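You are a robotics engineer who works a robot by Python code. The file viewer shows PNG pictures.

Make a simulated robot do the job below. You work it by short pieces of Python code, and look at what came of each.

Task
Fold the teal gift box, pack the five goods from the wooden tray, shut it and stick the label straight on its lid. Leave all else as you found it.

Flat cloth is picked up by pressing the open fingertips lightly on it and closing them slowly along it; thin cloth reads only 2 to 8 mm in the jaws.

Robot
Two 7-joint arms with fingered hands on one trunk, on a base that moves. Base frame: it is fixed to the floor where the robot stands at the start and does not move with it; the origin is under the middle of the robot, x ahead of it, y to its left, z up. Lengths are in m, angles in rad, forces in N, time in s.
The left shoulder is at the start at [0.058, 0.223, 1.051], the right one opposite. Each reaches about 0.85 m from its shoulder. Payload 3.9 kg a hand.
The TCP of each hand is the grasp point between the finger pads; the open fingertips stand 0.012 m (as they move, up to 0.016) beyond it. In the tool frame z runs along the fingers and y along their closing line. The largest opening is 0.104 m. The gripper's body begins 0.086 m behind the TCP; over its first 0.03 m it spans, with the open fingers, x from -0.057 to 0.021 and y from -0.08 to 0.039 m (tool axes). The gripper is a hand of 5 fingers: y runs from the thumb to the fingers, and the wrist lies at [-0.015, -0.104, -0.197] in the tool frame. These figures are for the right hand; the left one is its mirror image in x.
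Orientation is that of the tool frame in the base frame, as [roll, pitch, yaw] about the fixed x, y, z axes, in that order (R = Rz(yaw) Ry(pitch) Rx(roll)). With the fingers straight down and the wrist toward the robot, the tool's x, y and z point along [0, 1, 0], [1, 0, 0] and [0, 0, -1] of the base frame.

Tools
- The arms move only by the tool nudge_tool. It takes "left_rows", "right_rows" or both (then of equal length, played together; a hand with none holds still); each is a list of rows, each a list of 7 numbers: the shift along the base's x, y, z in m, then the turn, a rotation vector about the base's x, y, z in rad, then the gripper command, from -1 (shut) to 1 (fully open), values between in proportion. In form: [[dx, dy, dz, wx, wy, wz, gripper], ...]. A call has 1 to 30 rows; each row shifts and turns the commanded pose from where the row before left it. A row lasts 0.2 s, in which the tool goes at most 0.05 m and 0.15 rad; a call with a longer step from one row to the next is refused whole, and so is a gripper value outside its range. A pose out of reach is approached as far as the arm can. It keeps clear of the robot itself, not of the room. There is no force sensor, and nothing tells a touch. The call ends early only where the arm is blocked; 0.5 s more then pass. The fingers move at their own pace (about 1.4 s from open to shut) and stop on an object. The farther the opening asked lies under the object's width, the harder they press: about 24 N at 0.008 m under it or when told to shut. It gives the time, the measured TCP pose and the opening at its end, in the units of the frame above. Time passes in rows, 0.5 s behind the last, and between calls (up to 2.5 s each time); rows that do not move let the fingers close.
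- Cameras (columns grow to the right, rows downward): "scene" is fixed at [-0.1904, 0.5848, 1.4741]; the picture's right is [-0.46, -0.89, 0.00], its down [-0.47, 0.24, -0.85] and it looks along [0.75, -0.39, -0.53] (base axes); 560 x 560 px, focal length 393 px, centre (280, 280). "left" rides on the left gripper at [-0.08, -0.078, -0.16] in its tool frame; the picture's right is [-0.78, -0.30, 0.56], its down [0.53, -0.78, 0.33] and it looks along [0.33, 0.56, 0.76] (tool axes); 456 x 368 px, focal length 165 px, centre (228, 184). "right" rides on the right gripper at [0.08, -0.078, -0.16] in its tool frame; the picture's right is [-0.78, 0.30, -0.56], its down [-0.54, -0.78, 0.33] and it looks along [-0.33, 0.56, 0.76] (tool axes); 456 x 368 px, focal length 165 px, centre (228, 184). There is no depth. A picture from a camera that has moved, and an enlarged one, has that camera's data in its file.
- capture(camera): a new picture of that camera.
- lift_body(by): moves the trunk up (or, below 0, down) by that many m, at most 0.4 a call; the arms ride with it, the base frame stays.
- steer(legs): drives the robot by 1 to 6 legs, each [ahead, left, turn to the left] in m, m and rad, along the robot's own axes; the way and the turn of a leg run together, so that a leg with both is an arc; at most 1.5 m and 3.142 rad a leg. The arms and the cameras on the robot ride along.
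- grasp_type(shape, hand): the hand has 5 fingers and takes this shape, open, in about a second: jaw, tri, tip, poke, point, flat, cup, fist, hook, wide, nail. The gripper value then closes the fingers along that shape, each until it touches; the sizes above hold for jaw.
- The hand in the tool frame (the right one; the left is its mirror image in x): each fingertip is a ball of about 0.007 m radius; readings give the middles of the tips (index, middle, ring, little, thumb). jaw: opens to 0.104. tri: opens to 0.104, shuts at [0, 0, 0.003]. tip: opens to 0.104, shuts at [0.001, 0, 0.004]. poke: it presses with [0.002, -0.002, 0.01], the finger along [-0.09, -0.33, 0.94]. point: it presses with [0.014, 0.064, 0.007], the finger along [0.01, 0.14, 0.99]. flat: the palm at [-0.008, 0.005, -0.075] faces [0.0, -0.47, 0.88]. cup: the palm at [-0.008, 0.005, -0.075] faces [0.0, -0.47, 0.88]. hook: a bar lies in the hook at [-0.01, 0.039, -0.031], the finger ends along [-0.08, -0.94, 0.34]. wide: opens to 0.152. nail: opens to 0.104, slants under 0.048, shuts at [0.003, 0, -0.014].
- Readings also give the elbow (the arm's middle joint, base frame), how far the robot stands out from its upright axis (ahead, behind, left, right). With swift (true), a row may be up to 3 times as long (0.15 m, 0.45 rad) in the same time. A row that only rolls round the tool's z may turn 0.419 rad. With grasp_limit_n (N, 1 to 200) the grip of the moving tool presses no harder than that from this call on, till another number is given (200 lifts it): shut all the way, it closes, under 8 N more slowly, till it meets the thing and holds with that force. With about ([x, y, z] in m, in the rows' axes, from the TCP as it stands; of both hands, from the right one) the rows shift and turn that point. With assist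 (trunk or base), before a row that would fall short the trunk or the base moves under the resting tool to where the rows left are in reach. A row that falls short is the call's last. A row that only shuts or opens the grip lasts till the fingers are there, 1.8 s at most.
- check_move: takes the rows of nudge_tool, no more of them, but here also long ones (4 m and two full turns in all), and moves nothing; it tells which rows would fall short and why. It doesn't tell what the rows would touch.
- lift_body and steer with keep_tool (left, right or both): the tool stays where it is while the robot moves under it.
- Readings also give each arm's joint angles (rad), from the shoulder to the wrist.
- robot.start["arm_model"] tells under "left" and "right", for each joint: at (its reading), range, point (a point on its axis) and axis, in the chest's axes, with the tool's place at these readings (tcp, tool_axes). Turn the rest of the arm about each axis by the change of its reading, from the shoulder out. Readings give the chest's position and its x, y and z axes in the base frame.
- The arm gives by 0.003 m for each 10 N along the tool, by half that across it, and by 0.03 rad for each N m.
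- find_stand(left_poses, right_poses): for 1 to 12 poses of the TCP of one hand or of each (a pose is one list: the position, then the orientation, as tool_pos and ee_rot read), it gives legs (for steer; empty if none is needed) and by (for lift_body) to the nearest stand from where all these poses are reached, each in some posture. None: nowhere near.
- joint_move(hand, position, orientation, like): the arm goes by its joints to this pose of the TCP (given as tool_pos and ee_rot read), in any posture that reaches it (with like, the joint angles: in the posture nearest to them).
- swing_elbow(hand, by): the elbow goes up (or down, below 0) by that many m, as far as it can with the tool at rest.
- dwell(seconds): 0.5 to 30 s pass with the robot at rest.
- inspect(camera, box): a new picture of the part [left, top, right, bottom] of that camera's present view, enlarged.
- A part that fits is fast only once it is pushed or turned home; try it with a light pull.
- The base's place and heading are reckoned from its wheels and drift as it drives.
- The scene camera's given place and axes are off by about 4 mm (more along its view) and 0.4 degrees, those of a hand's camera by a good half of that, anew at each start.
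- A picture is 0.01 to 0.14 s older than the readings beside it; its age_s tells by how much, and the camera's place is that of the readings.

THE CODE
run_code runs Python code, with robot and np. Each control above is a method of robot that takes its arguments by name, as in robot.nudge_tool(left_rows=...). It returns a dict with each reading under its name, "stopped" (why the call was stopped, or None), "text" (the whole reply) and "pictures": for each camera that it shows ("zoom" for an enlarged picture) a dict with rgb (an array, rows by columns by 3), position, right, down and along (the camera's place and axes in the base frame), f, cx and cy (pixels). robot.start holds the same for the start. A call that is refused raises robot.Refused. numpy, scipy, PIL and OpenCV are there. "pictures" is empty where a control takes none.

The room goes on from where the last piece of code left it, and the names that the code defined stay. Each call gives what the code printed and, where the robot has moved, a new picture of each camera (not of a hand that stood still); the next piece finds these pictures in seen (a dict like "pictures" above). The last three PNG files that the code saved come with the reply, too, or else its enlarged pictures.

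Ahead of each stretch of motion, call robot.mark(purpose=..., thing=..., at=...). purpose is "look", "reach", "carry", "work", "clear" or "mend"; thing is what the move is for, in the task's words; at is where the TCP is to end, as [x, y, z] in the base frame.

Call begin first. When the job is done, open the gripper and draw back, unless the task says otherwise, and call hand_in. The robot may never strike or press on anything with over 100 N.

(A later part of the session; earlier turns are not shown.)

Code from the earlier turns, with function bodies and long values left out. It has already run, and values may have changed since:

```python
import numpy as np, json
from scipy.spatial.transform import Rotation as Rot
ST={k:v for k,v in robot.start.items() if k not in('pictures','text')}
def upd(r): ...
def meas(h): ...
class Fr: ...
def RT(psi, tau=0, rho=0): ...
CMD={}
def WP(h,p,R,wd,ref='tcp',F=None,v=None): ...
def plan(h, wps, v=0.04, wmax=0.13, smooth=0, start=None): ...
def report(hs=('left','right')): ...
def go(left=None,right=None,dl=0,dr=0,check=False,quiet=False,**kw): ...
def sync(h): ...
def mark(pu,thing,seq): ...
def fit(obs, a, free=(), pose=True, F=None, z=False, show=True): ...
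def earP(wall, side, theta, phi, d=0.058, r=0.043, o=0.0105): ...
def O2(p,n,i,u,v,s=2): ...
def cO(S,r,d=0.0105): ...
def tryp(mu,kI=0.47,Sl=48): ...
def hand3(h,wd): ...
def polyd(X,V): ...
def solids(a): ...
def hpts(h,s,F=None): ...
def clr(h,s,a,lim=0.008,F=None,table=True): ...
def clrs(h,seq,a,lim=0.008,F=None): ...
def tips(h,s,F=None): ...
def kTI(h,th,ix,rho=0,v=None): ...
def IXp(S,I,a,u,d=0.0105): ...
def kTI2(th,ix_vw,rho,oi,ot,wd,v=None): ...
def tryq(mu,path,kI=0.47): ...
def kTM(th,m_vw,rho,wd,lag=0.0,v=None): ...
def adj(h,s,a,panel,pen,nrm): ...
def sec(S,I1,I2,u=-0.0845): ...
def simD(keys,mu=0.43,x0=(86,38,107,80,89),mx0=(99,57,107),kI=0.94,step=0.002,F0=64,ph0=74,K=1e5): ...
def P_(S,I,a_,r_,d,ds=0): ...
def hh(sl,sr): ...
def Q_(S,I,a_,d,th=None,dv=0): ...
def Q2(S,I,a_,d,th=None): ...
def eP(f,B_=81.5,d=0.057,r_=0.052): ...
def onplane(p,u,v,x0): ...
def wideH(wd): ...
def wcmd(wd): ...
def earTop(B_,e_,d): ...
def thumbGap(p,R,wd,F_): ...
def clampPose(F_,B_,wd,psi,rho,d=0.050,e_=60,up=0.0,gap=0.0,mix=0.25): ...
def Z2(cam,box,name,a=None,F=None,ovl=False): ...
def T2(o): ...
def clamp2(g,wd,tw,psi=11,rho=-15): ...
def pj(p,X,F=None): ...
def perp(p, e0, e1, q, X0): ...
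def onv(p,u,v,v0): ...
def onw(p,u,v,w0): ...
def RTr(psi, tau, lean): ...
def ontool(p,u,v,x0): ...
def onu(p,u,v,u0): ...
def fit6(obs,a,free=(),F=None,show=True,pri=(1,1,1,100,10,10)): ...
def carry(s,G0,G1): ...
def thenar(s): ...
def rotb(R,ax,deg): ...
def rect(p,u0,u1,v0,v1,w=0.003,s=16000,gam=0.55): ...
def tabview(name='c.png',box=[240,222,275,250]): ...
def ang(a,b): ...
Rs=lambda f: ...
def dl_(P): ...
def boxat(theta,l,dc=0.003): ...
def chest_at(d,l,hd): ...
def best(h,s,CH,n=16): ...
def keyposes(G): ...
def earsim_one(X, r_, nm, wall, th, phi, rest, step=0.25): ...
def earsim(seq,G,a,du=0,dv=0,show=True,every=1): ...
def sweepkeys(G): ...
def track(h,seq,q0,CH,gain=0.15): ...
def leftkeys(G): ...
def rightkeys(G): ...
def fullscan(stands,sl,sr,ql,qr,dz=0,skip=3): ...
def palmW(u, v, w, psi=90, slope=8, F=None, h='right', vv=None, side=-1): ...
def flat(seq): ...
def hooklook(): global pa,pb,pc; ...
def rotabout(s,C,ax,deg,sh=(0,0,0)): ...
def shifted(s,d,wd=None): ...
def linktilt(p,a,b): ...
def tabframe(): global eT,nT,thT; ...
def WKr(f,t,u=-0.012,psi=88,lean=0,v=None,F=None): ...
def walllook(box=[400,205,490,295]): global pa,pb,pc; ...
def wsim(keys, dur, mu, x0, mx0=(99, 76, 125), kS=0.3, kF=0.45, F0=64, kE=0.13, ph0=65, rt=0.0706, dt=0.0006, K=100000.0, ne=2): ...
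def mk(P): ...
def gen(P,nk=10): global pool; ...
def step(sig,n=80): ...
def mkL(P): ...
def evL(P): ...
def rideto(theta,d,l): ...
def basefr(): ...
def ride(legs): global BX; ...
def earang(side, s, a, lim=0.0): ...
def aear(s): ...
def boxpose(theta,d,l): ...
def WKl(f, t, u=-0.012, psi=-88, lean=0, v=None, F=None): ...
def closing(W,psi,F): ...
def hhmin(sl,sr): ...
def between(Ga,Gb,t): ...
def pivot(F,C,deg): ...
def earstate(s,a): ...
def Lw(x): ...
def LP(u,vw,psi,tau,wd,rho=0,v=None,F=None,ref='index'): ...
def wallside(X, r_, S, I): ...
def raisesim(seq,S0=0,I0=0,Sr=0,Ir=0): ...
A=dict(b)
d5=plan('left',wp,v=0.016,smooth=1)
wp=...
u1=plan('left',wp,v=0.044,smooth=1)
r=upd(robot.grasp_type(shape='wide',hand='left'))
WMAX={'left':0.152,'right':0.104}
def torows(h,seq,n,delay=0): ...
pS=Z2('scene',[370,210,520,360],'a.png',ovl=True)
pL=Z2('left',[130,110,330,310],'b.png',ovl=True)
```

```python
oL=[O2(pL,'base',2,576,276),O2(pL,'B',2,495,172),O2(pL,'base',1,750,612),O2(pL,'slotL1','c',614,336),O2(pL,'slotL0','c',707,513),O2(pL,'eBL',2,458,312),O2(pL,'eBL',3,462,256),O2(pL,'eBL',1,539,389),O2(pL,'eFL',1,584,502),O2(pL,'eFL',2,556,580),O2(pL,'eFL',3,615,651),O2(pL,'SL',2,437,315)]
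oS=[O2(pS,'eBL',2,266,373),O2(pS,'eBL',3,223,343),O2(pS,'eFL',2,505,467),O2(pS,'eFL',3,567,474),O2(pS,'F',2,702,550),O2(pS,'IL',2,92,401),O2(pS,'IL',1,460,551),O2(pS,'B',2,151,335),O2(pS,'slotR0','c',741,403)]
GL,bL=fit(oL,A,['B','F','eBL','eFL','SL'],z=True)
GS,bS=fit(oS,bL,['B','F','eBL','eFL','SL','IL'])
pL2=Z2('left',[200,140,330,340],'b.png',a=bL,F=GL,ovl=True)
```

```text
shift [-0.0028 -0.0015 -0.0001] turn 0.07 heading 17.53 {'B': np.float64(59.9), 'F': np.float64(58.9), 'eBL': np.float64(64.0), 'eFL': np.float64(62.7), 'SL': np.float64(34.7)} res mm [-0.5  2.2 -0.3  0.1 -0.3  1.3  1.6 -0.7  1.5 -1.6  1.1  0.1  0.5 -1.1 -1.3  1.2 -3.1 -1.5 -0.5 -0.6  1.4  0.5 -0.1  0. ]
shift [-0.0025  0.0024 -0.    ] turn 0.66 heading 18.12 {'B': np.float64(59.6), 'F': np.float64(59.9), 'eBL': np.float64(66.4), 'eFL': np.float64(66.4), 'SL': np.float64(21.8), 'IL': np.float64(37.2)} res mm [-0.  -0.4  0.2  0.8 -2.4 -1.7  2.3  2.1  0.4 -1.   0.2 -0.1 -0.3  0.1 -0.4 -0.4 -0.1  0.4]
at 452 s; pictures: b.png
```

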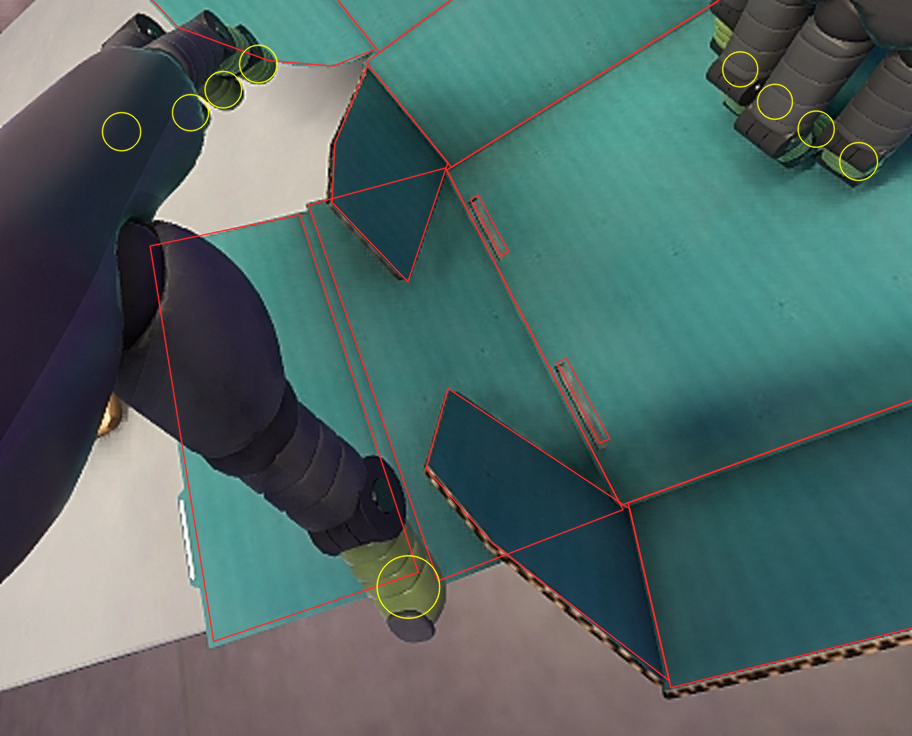

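```python
BX=Fr(GL.O*0.7+GS.O*0.3,GL.th*0.7+GS.th*0.3);BX.O[2]=GS.O[2];A=dict(bL,IL=8,eBL=64.7,eFL=63.8,F=59.2,B=59.8)
sync('left');CMD['left'][2]=0.152
def widetips(wd):
    z=0.0035-0.0165*(max(wd-0.085,0)/0.067)**2
    return np.array([0.001,-(wd/2+0.0074),z-0.001]),np.array([-0.006,wd/2+0.0059,z])
def pose2(Pt,Pi,F=None):
    # left hand, z down as far as possible, thumb at Pt and index at Pi (box frame)
    F=F or BX;L=np.linalg.norm(Pi-Pt);wd=L
    for k in range(8):
        t,i=widetips(wd);wd+=L-np.linalg.norm(i-t)
    wd=min(wd,0.152);t,i=widetips(wd)
    def fr(a,z):
        a=a/np.linalg.norm(a);b=np.cross(z,a);b/=np.linalg.norm(b);return np.c_[a,b,np.cross(a,b)]
    R=fr(Pi-Pt,np.array([0,0,-1.]))@fr(i-t,np.array([0,0,1.])).T
    return (F.w((Pt+Pi)/2-R@(t+i)/2),F.R@R,wd)
def eartop(wall,th,ph,d,up=0.007,out=0.0012): return earP(wall,1,th,ph,d,0.0712+up,0.0015+out)
Pt=eartop(-1,A['F'],A['eFL'],0.054);Pi=eartop(1,A['B'],A['eBL'],0.054);print(Pt,Pi,np.linalg.norm(Pt-Pi))
land=pose2(Pt,Pi);hov=shifted(land,(0,0,0.007))
h1=plan('left',[(*hov,0.016)]);h1.append(h1[-1])
go(left=h1)
pS=Z2('scene',[385,235,475,325],'a.png',ovl=True)
pL=Z2('left',[180,120,360,360],'b.png',ovl=True)
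pR=Z2('right',[210,30,390,180],'c.png',ovl=True)
```

```text
[-0.08244741  0.15226391  0.09436975] [0.08113913 0.15151835 0.09456354] 0.16358834480269618
left tcp [0.0003 0.1522 0.0905] err mm [ 0.2 -2.2  1.6] rot deg [-0.3  0.  -0.1] w 0.1503 elbow [-0.342  0.33   0.198] q [1.532, 0.524, -1.141, 1.531, 0.958, -1.375, 0.688]
    idx [0.0817 0.1493 0.1052] mid [0.0816 0.1678 0.1044] thumb [-0.0832  0.1495  0.1049]
right tcp [ 0.0033 -0.0467  0.014 ] err mm [ 0.2 -0.7  8.5] rot deg [-0.6 -0.2  0.1] w 0.0602 elbow [-0.161 -0.371  0.149] q [1.356, 0.457, -1.004, 1.253, 1.599, -1.361, -0.841]
    idx [-0.0095 -0.0111  0.0102] mid [ 0.0081 -0.0086  0.0108] thumb [ 0.01   -0.0844  0.0107]
t 452.9 chest [0.0708, -0.7035, 1.0573]
at 453 s; pictures: scene, left, a.png, b.png, c.png
```

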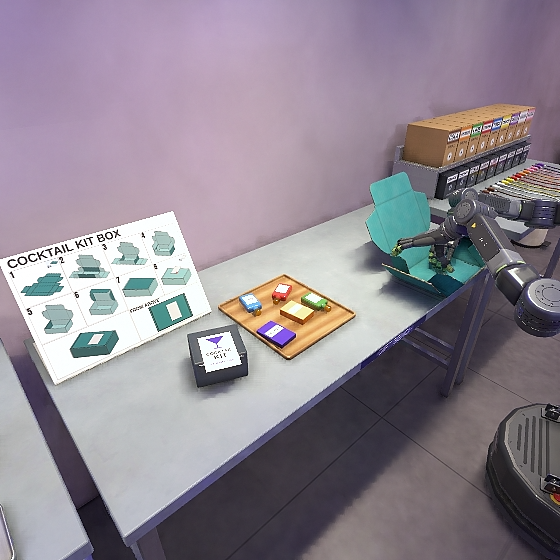

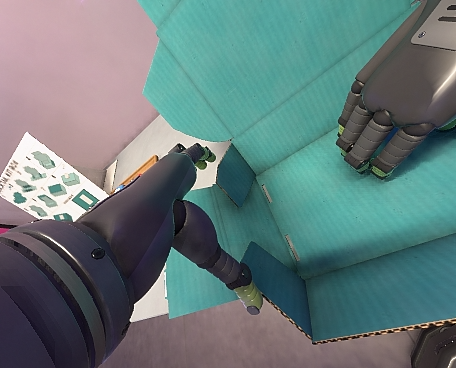

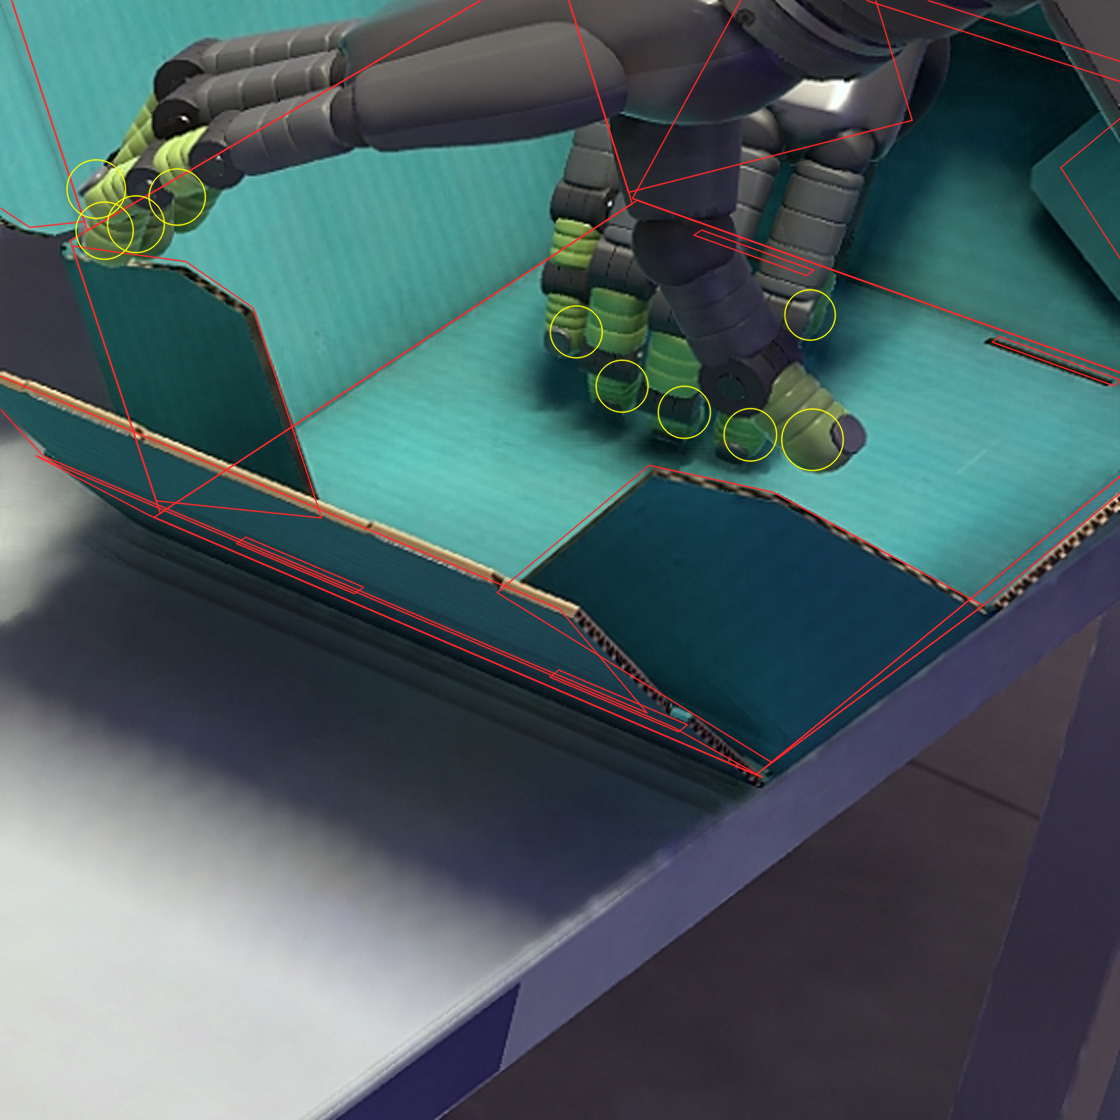

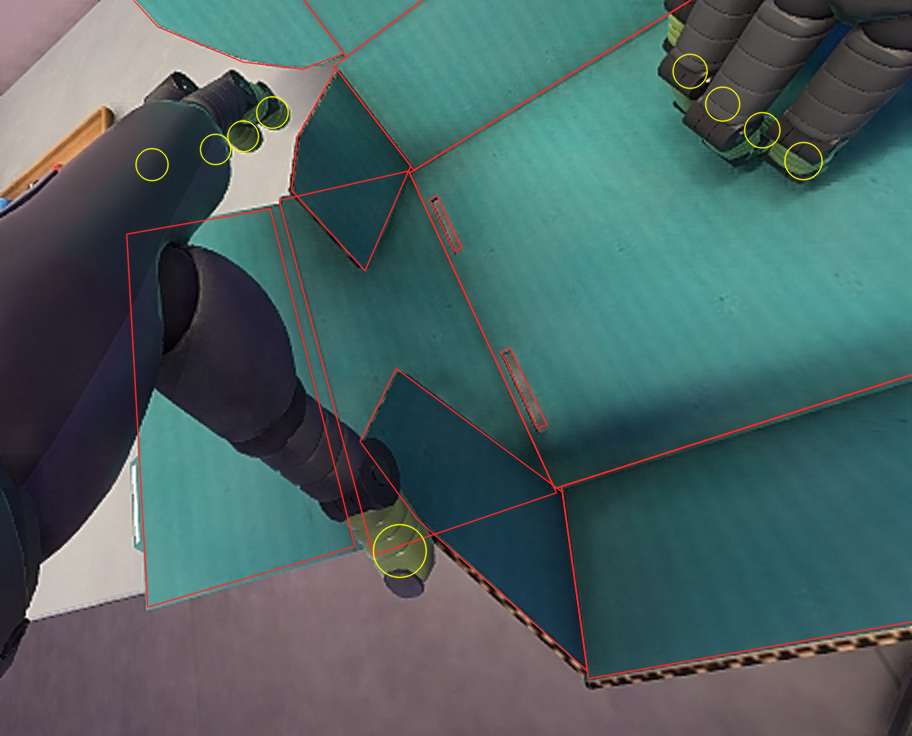

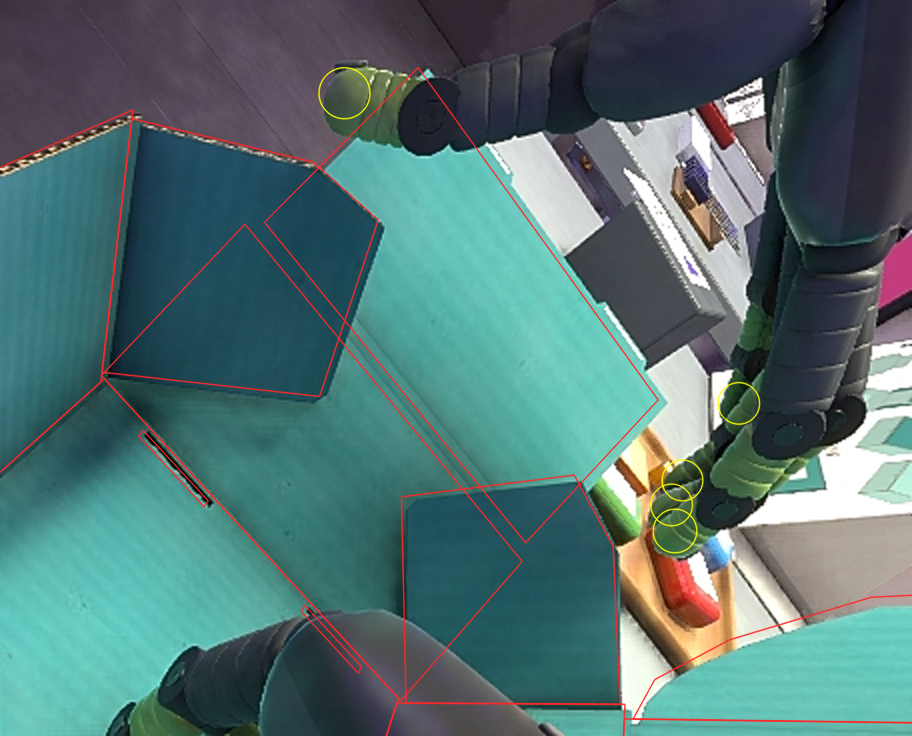

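```python
OFFL=np.array([0,0.0022,-0.0025])
def sq(t):
    th=59.5+30*t;d=0.054-0.0115*t
    s=pose2(eartop(-1,th-0.3*(1-t),63.8+23.2*t,d),eartop(1,th+0.3*(1-t),64.7+22.3*t,d))
    return shifted(s,OFFL+[0,0,-0.001-0.003*t])
q1=[shifted(sq(0),(0,0,0.005))]+[sq(t) for t in(0,0.08,0.2,0.35,0.5)]
print([round(s[2],3) for s in q1],np.round([BX.b(s[0]) for s in q1],3))
mark('work','teal gift box: set the front and back walls upright by their left ears',[sq(1)])
go(left=q1+[q1[-1]]);print(ST['left_fingertips'])
A.update(F=74.5,B=74.5,eFL=75.4,eBL=75.8)
pS=Z2('scene',[385,235,475,325],'a.png',ovl=True)
pL=Z2('left',[180,120,360,360],'b.png',ovl=True)
pR=Z2('right',[210,30,390,180],'c.png',ovl=True)
```

```text
[np.float64(0.15), np.float64(0.15), np.float64(0.143), np.float64(0.131), np.float64(0.118), np.float64(0.106)] [[0.    0.157 0.083]
 [0.    0.157 0.078]
 [0.    0.155 0.081]
 [0.    0.152 0.085]
 [0.    0.149 0.087]
 [0.    0.145 0.087]]
left tcp [0.0022 0.142  0.0881] err mm [ 1.8 -3.3  1. ] rot deg [-0.3  0.1  0.1] w 0.1086 elbow [-0.34   0.322  0.2  ] q [1.531, 0.499, -1.145, 1.534, 0.934, -1.391, 0.728]
    idx [0.0623 0.1397 0.0858] mid [0.0642 0.1571 0.0861] thumb [-0.0592  0.1379  0.0866]
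right tcp [ 0.0032 -0.0465  0.0146] err mm [ 0.  -0.4  9.1] rot deg [-0.6 -0.2  0.1] w 0.0636 elbow [-0.162 -0.37   0.149] q [1.358, 0.457, -1.005, 1.251, 1.597, -1.363, -0.84]
    idx [-0.0096 -0.0109  0.0108] mid [ 0.0079 -0.0084  0.0114] thumb [ 0.0097 -0.0833  0.0108]
t 455.0 chest [0.0707, -0.7035, 1.0572]
[[-0.0058, 0.0599, 0.0027], [0.0115, 0.0628, 0.0023], [0.0268, 0.0612, -0.0012], [0.0435, 0.0571, -0.0192], [-0.0006, -0.0615, 0.0012]]
at 455 s; pictures: scene, right, left, a.png, b.png, c.png
```

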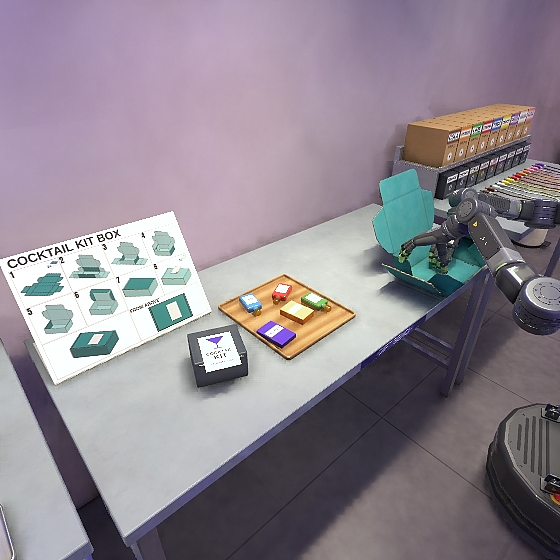

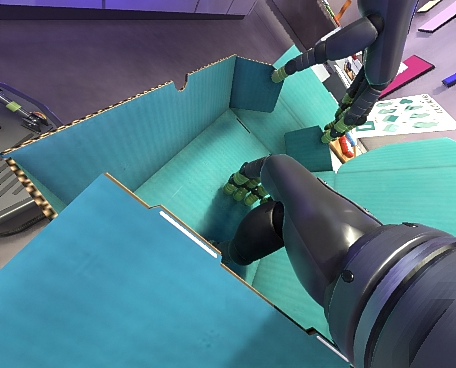

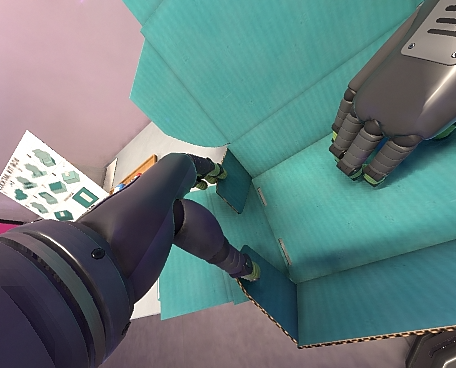

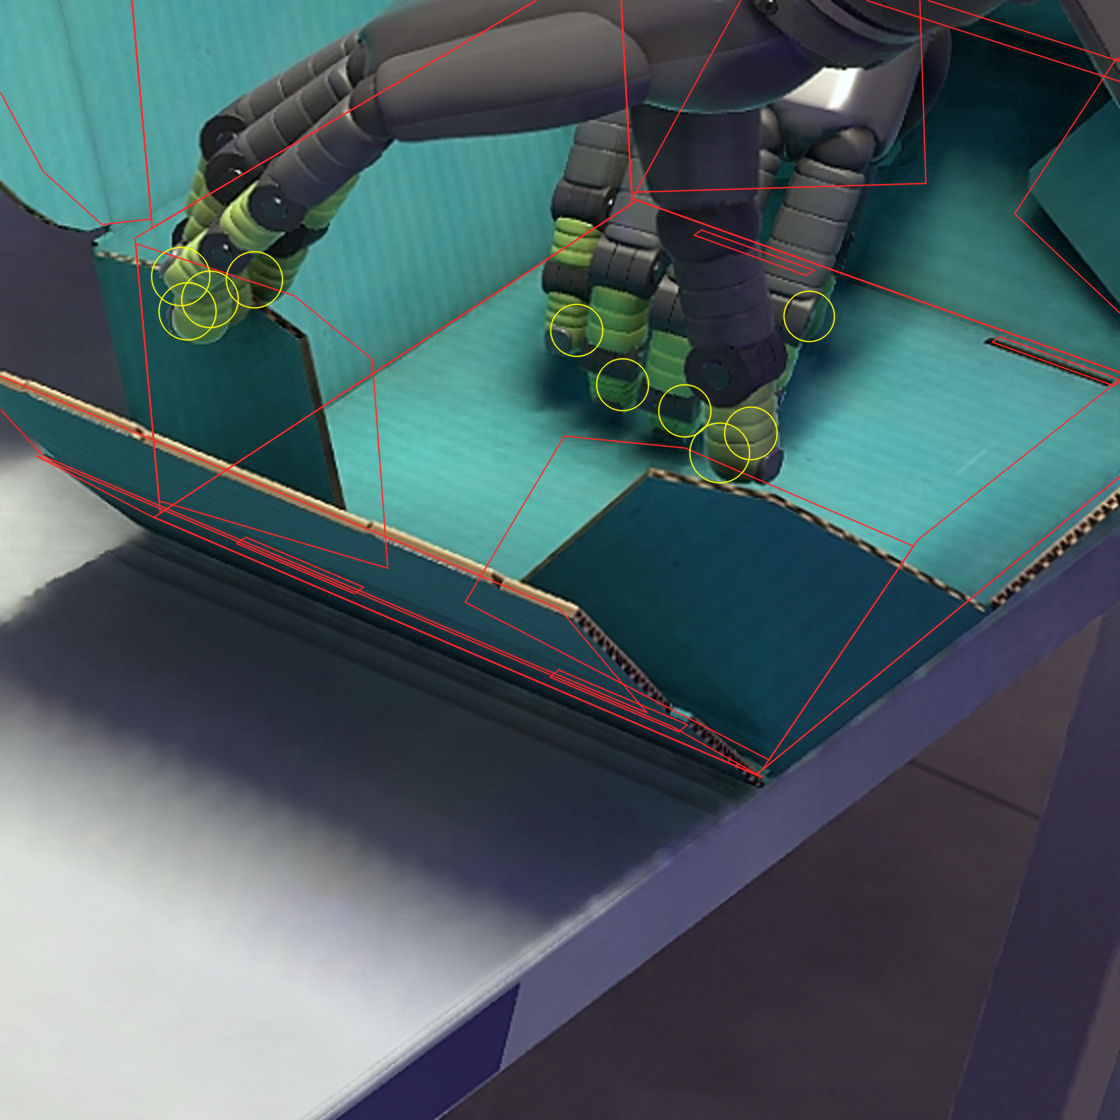

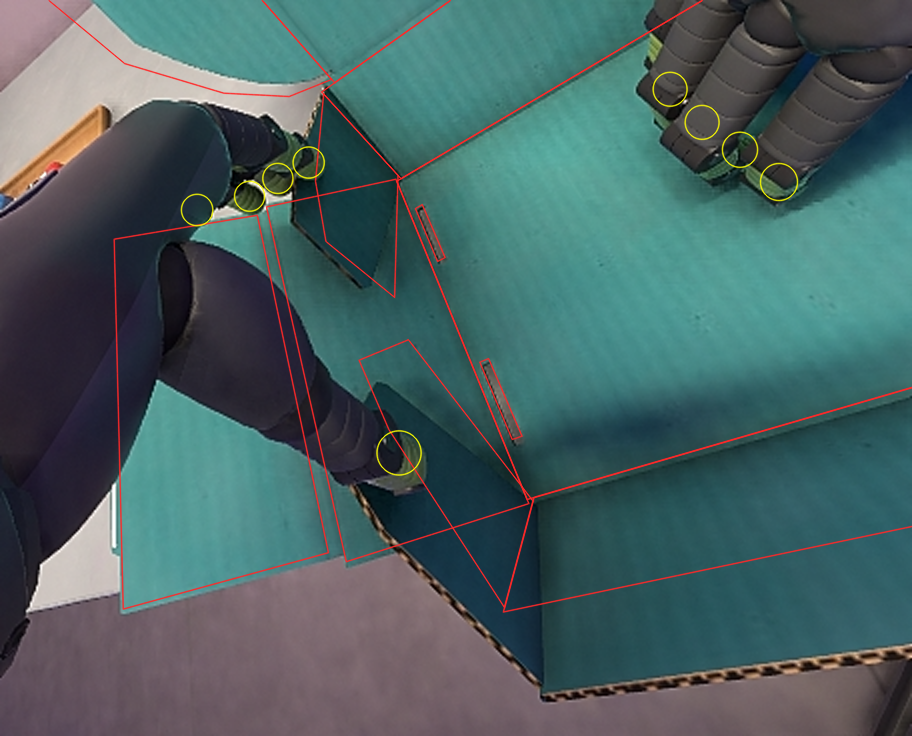

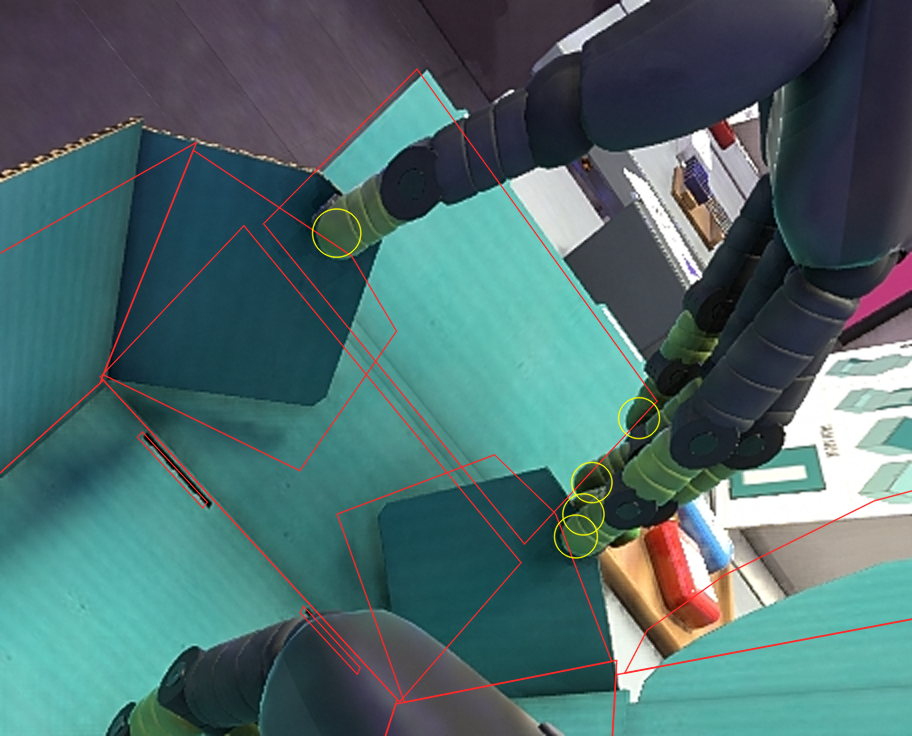

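```python
A.update(F=60,B=61,eFL=63,eBL=64)
Pt=earP(-1,1,60,63,0.063,0.0735,0.003);Pi=earP(1,1,61,64,0.063,0.0735,0.003);print(Pt,Pi)
OFFL=np.array([-0.001,0.003,-0.001])
hov=shifted(pose2(Pt,Pi),OFFL+[0,0,0.007])
h1=plan('left',[(*shifted(CMD['left'],(0,0.002,0.017)),0.009),(*hov,0.012)]);h1.append(h1[-1])
robot.mark(purpose='mend',thing='teal gift box: tops of the two left ears',at=[float(x) for x in hov[0]])
go(left=h1);print(ST['left_fingertips'])
pS=Z2('scene',[385,235,475,325],'a.png',ovl=True)
pL=Z2('left',[180,120,360,360],'b.png',ovl=True)
pR=Z2('right',[210,30,390,180],'c.png',ovl=True)
```

```text
[-0.07231654  0.15727442  0.09403859] [0.07025924 0.15631376 0.09409884]
left tcp [-0.0004  0.1582  0.0955] err mm [ 1.  -4.1 -0.4] rot deg [-0.4  0.1  0.2] w 0.1288 elbow [-0.347  0.331  0.2  ] q [1.534, 0.531, -1.124, 1.531, 0.962, -1.391, 0.679]
    idx [0.071  0.1553 0.1004] mid [0.0701 0.1724 0.0998] thumb [-0.0724  0.1547  0.1   ]
right tcp [ 0.0033 -0.0466  0.0142] err mm [ 0.2 -0.6  8.7] rot deg [-0.6 -0.2  0.1] w 0.0611 elbow [-0.162 -0.37   0.149] q [1.356, 0.457, -1.004, 1.251, 1.599, -1.361, -0.841]
    idx [-0.0094 -0.011   0.0104] mid [ 0.0081 -0.0085  0.011 ] thumb [ 0.0103 -0.0841  0.0116]
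t 456.4 chest [0.0708, -0.7035, 1.0573]
[[-0.0062, 0.0712, -0.0045], [0.0109, 0.0711, -0.004], [0.0273, 0.073, -0.0067], [0.0424, 0.0629, -0.0229], [-0.0002, -0.0721, -0.0048]]
at 456 s; pictures: scene, left, a.png, b.png, c.png
```

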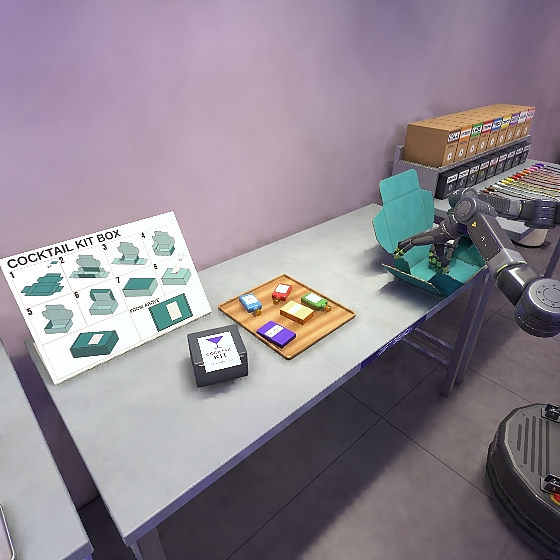

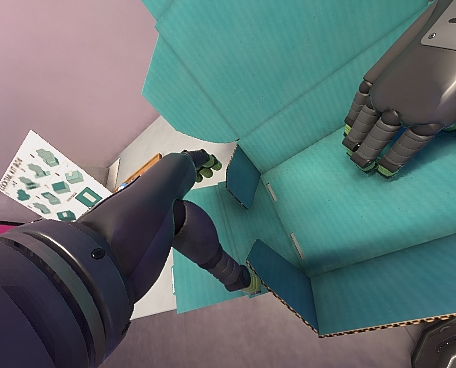

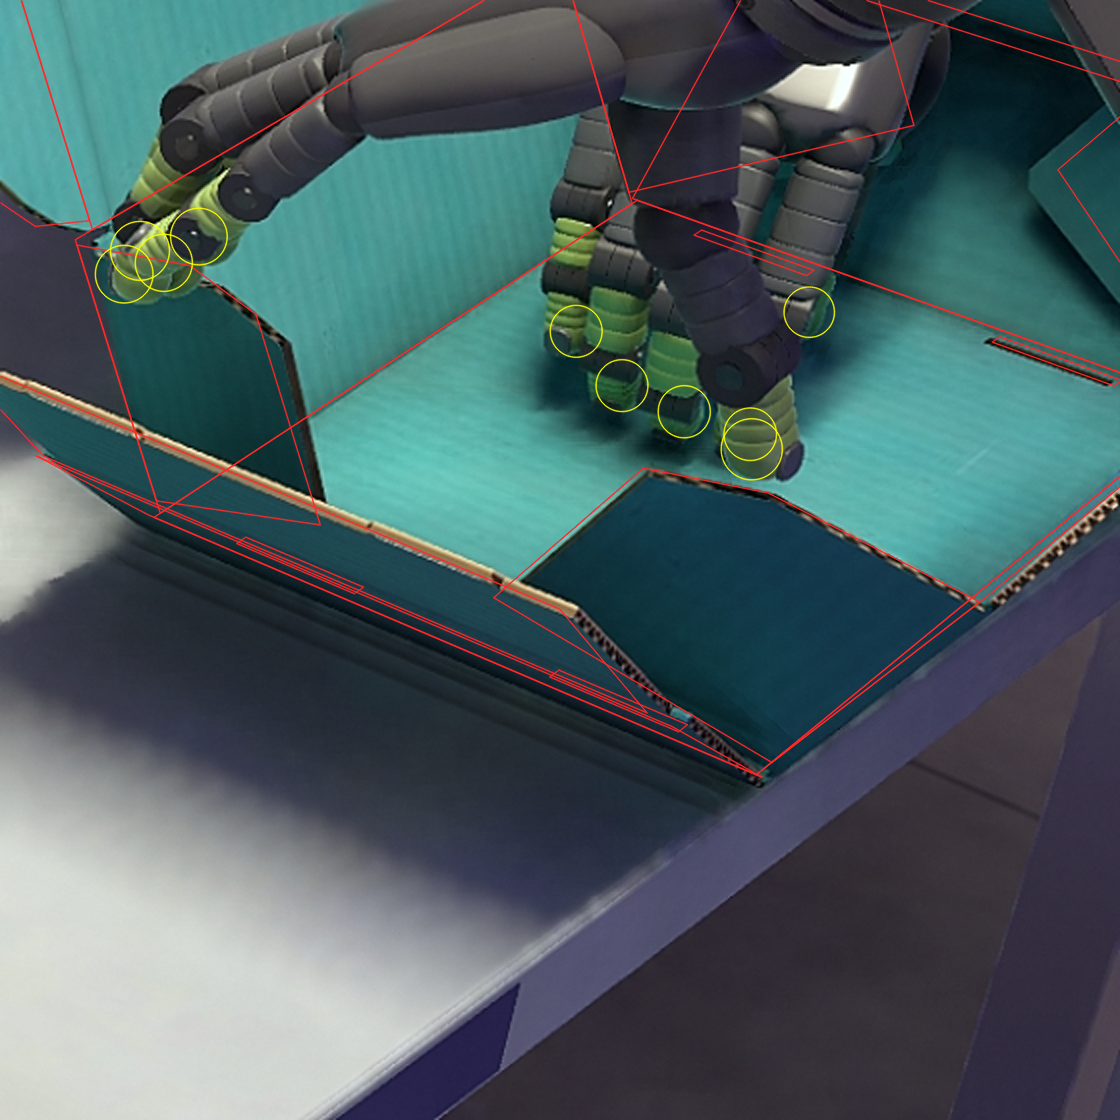

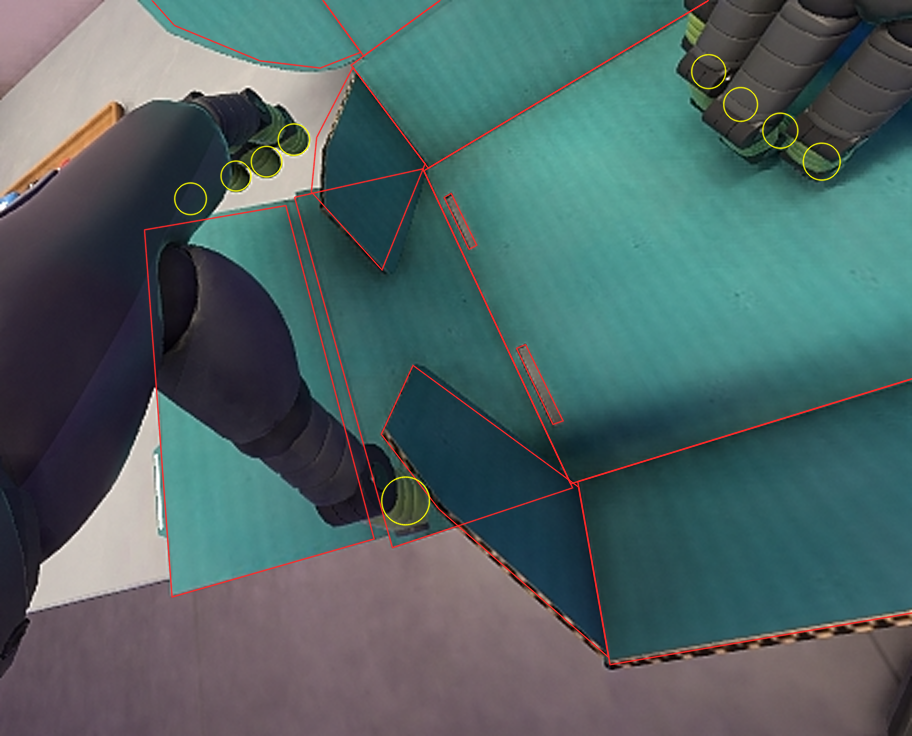

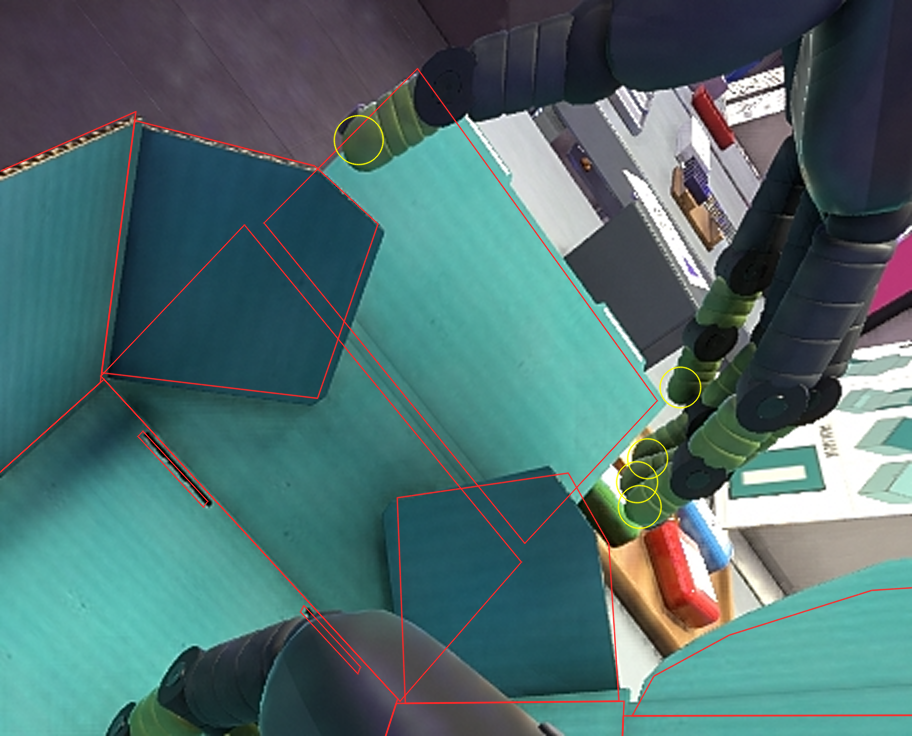

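```python
G,b=fit([O2(pL,'eBL',2,323,201),O2(pL,'eBL',3,326,146),O2(pL,'eBL',1,388,272),O2(pL,'B',2,356,73),O2(pS,'eBL',2,291,339),O2(pS,'B',2,96,250),O2(pL,'eFL',2,387,432),O2(pL,'eFL',1,419,368),O2(pL,'F',2,609,660),O2(pS,'eFL',2,649,470),O2(pS,'F',2,986,608)],A,['B','eBL','F','eFL'],pose=False);A=dict(b)
F0,B0,pF0,pB0=A['F'],A['B'],A['eFL'],A['eBL']
def errL():
    p,R=meas('left');return BX.R.T@(p-CMD['left'][0])
E0=errL();print(E0)
def edgept(wall,th,ph,d,out=0.0015):
    # ball centre on the ear's top outline, at distance d from the ear's hinge
    r=0.078 if d<0.054 else (0.071+np.sqrt(max(0.007**2-(d-0.054)**2,0)) if d<0.0571 else 0.0773-(d-0.0571)*0.5)
    return earP(wall,1,th,ph,d,r,0.0015+out)
def sq(t,pre=0.005):
    d=0.064-0.011*t
    s=pose2(edgept(-1,F0+(89.5-F0)*t,pF0+(86-pF0)*t**1.5,d),edgept(1,B0+(89.5-B0)*t,pB0+(86-pB0)*t**1.5,d))
    return shifted(s,-E0+[0,0.0005,-pre])
print([(round(sq(t)[2],3),np.round(BX.b(sq(t)[0]),3)) for t in(0,.25,.5,.75,1)])
q1=[sq(0,-0.003),sq(0,0.001),sq(0,0.005),sq(0,0.005)]
mark('work','teal gift box: set the front and back walls upright by their left ears',[sq(1)])
go(left=q1);print(ST['left_fingertips'],errL()-E0)
pS=Z2('scene',[385,235,475,325],'a.png',ovl=True)
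pL=Z2('left',[180,120,360,360],'b.png',ovl=True)
pR=Z2('right',[210,30,390,180],'c.png',ovl=True)
```

```text
shift [-0. -0. -0.] turn 0.0 heading 17.7 {'B': np.float64(65.5), 'eBL': np.float64(65.9), 'F': np.float64(59.5), 'eFL': np.float64(63.9)} res mm [-0.2  1.5 -1.1  0.8  2.   2.  -2.6 -2.2 -1.1 -2.1 -0.4 -3.4 -1.3  0.6 -2.2 -2.   0.6  1.8 -0.5 -1.3  0.4 -2. ]
[ 0.00099374 -0.00414515 -0.00042384]
[(np.float64(0.12), array([-0.006,  0.163,  0.088])), (np.float64(0.102), array([-0.004,  0.159,  0.09 ])), (np.float64(0.083), array([-0.003,  0.154,  0.089])), (np.float64(0.065), array([-0.002,  0.147,  0.085])), (np.float64(0.048), array([-0.001,  0.14 ,  0.08 ]))]
left tcp [-0.0045  0.1598  0.0901] err mm [ 1.2 -3.2  1.7] rot deg [-0.  -0.  -0.1] w 0.1198 elbow [-0.351  0.335  0.198] q [1.534, 0.545, -1.145, 1.545, 0.972, -1.379, 0.681]
    idx [0.0579 0.1556 0.0903] mid [0.0607 0.1731 0.0901] thumb [-0.0612  0.1585  0.0889]
right tcp [ 0.0031 -0.0467  0.0141] err mm [-0.  -0.6  8.6] rot deg [-0.6 -0.2  0.1] w 0.0607 elbow [-0.162 -0.37   0.149] q [1.354, 0.457, -1.005, 1.25, 1.597, -1.361, -0.843]
    idx [-0.0097 -0.011   0.0103] mid [ 0.0079 -0.0086  0.0109] thumb [ 0.0101 -0.0841  0.0115]
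t 457.7 chest [0.0706, -0.7036, 1.058]
[[-0.0065, 0.0622, -0.0003], [0.0109, 0.0656, -0.0001], [0.027, 0.0683, -0.0044], [0.0435, 0.0648, -0.0252], [0.0008, -0.0567, 0.0013]] [0.0001638  0.00092186 0.0021386 ]
at 458 s; pictures: scene, left, a.png, b.png, c.png
```

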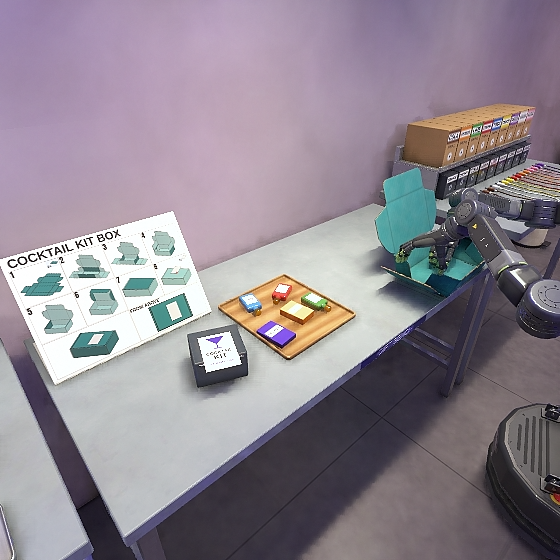

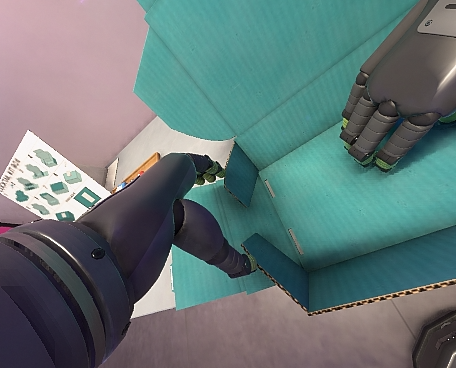

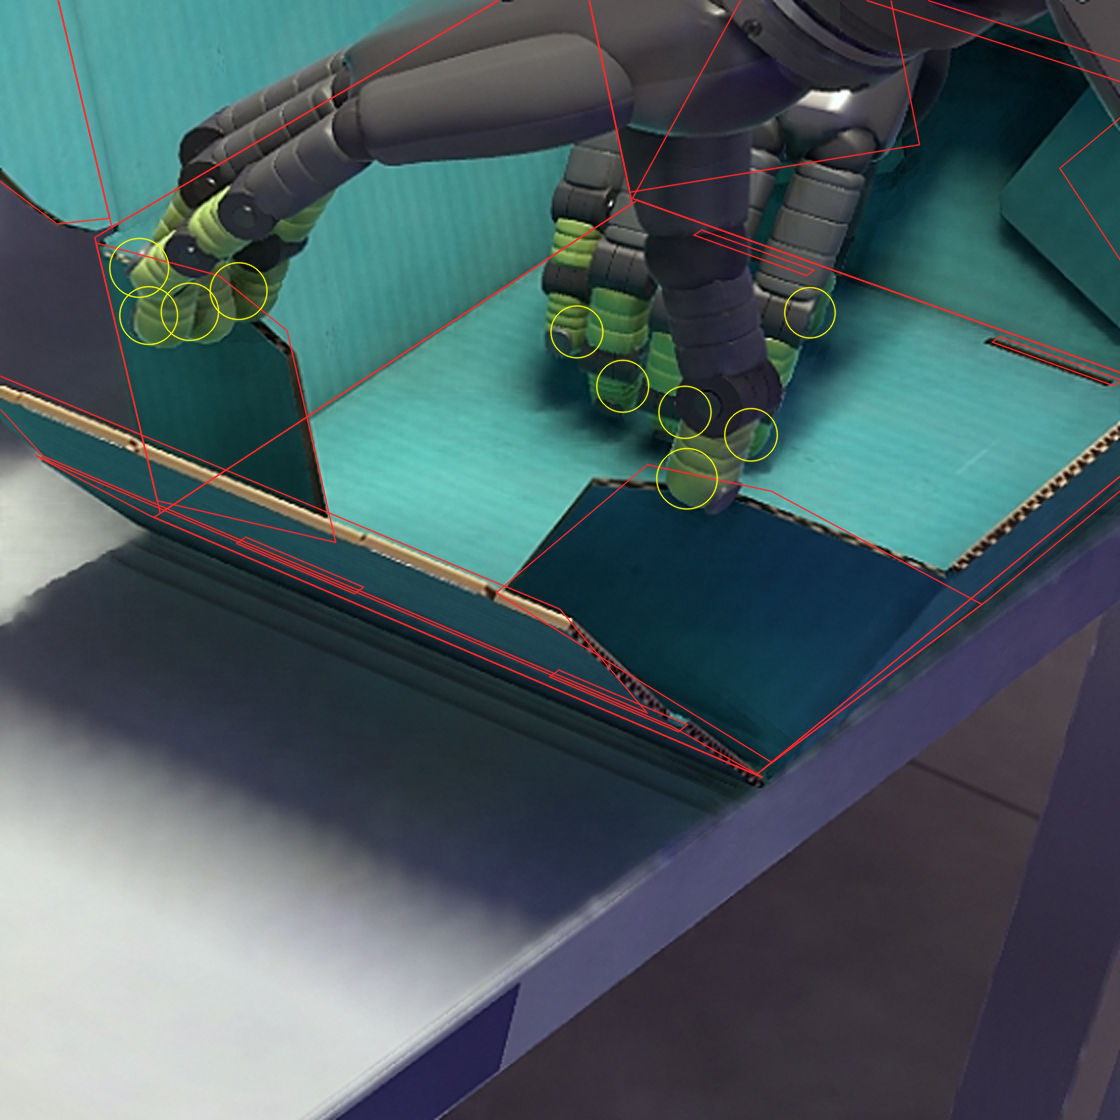

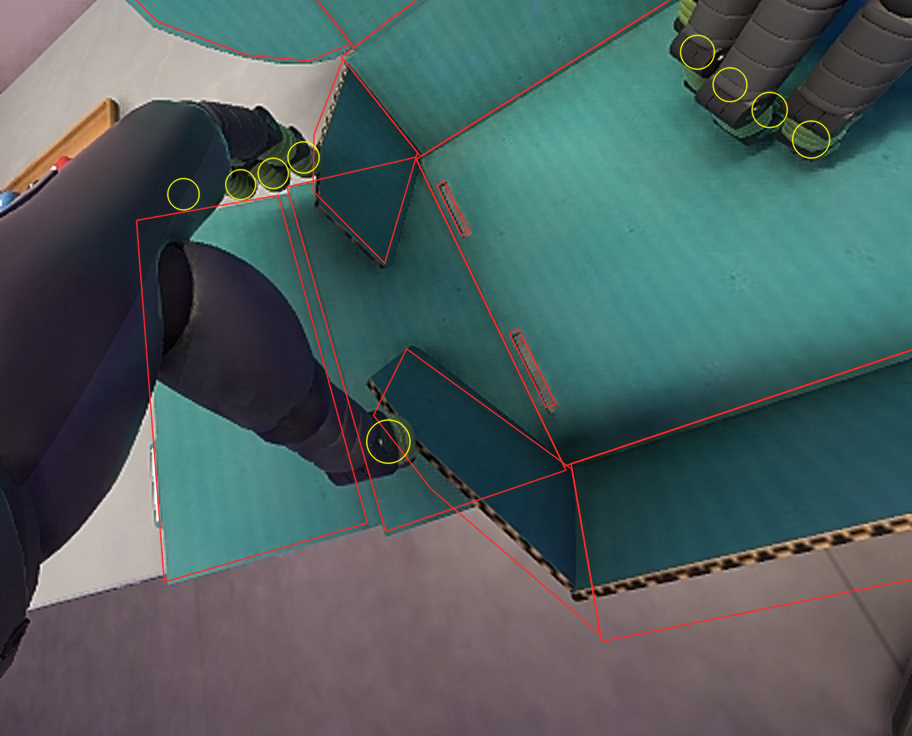

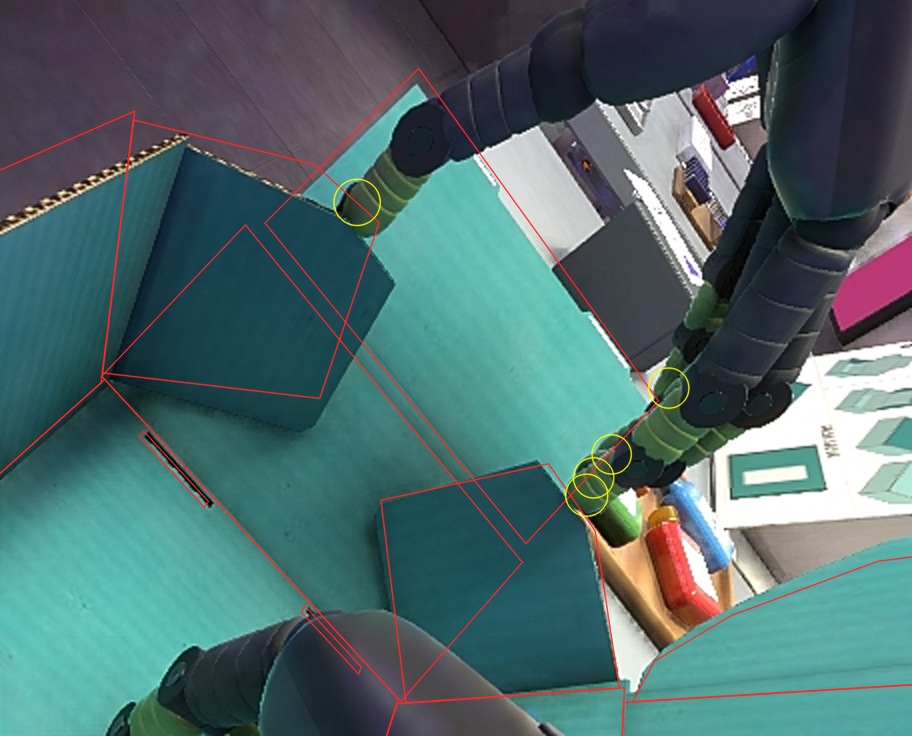

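```python
def earfit(ob):
    global A
    G,b=fit(ob,A,['B','eBL','F','eFL'],pose=False);A=dict(b);relpos()
def relpos():
    p,R=meas('left');T=BX.b(p+np.array(ST['left_fingertips'])@R.T)
    for nm,X,wall,th,ph in(('thumb',T[4],-1,A['F'],A['eFL']),('index',T[0],1,A['B'],A['eBL'])):
        o=earP(wall,1,th,ph,0,0,0.0015);M=np.c_[earP(wall,1,th,ph,1,0,0.0015)-o,earP(wall,1,th,ph,0,1,0.0015)-o,earP(wall,1,th,ph,0,0,1.0015)-o]
        print(nm,'d,r,out mm',np.round(M.T@(X-o)*1e3,1))
earfit([O2(pL,'eBL',2,318,205),O2(pL,'eBL',1,387,265),O2(pL,'B',2,348,65),O2(pS,'eBL',2,295,350),O2(pL,'eFL',2,371,381),O2(pL,'eFL',1,413,347),O2(pL,'F',2,576,592),O2(pS,'eFL',2,595,479),O2(pS,'F',2,945,571),O2(pR,'F',2,186,143),O2(pR,'eFL',2,394,285),O2(pR,'eBL',2,540,462)])
pL=Z2('left',[200,150,290,290],'b.png',ovl=True)
pS=Z2('scene',[392,248,452,288],'a.png',ovl=True)
```

```text
shift [-0. -0. -0.] turn 0.0 heading 17.7 {'B': np.float64(68.7), 'eBL': np.float64(64.7), 'F': np.float64(69.5), 'eFL': np.float64(62.4)} res mm [-0.9 -1.5 -0.3  1.5 -3.3 -2.7  0.3 -0.6 -1.7 -1.3 -1.6 -2.2 -1.  -0.4 -3.1 -1.8 -0.7 -3.1 -2.4 -4.1 -1.5 -3.3 -2.1 -1.6]
thumb d,r,out mm [59.8 72.8  4. ]
index d,r,out mm [62.4 72.3  1.7]
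at 458 s; pictures: b.png, a.png
```

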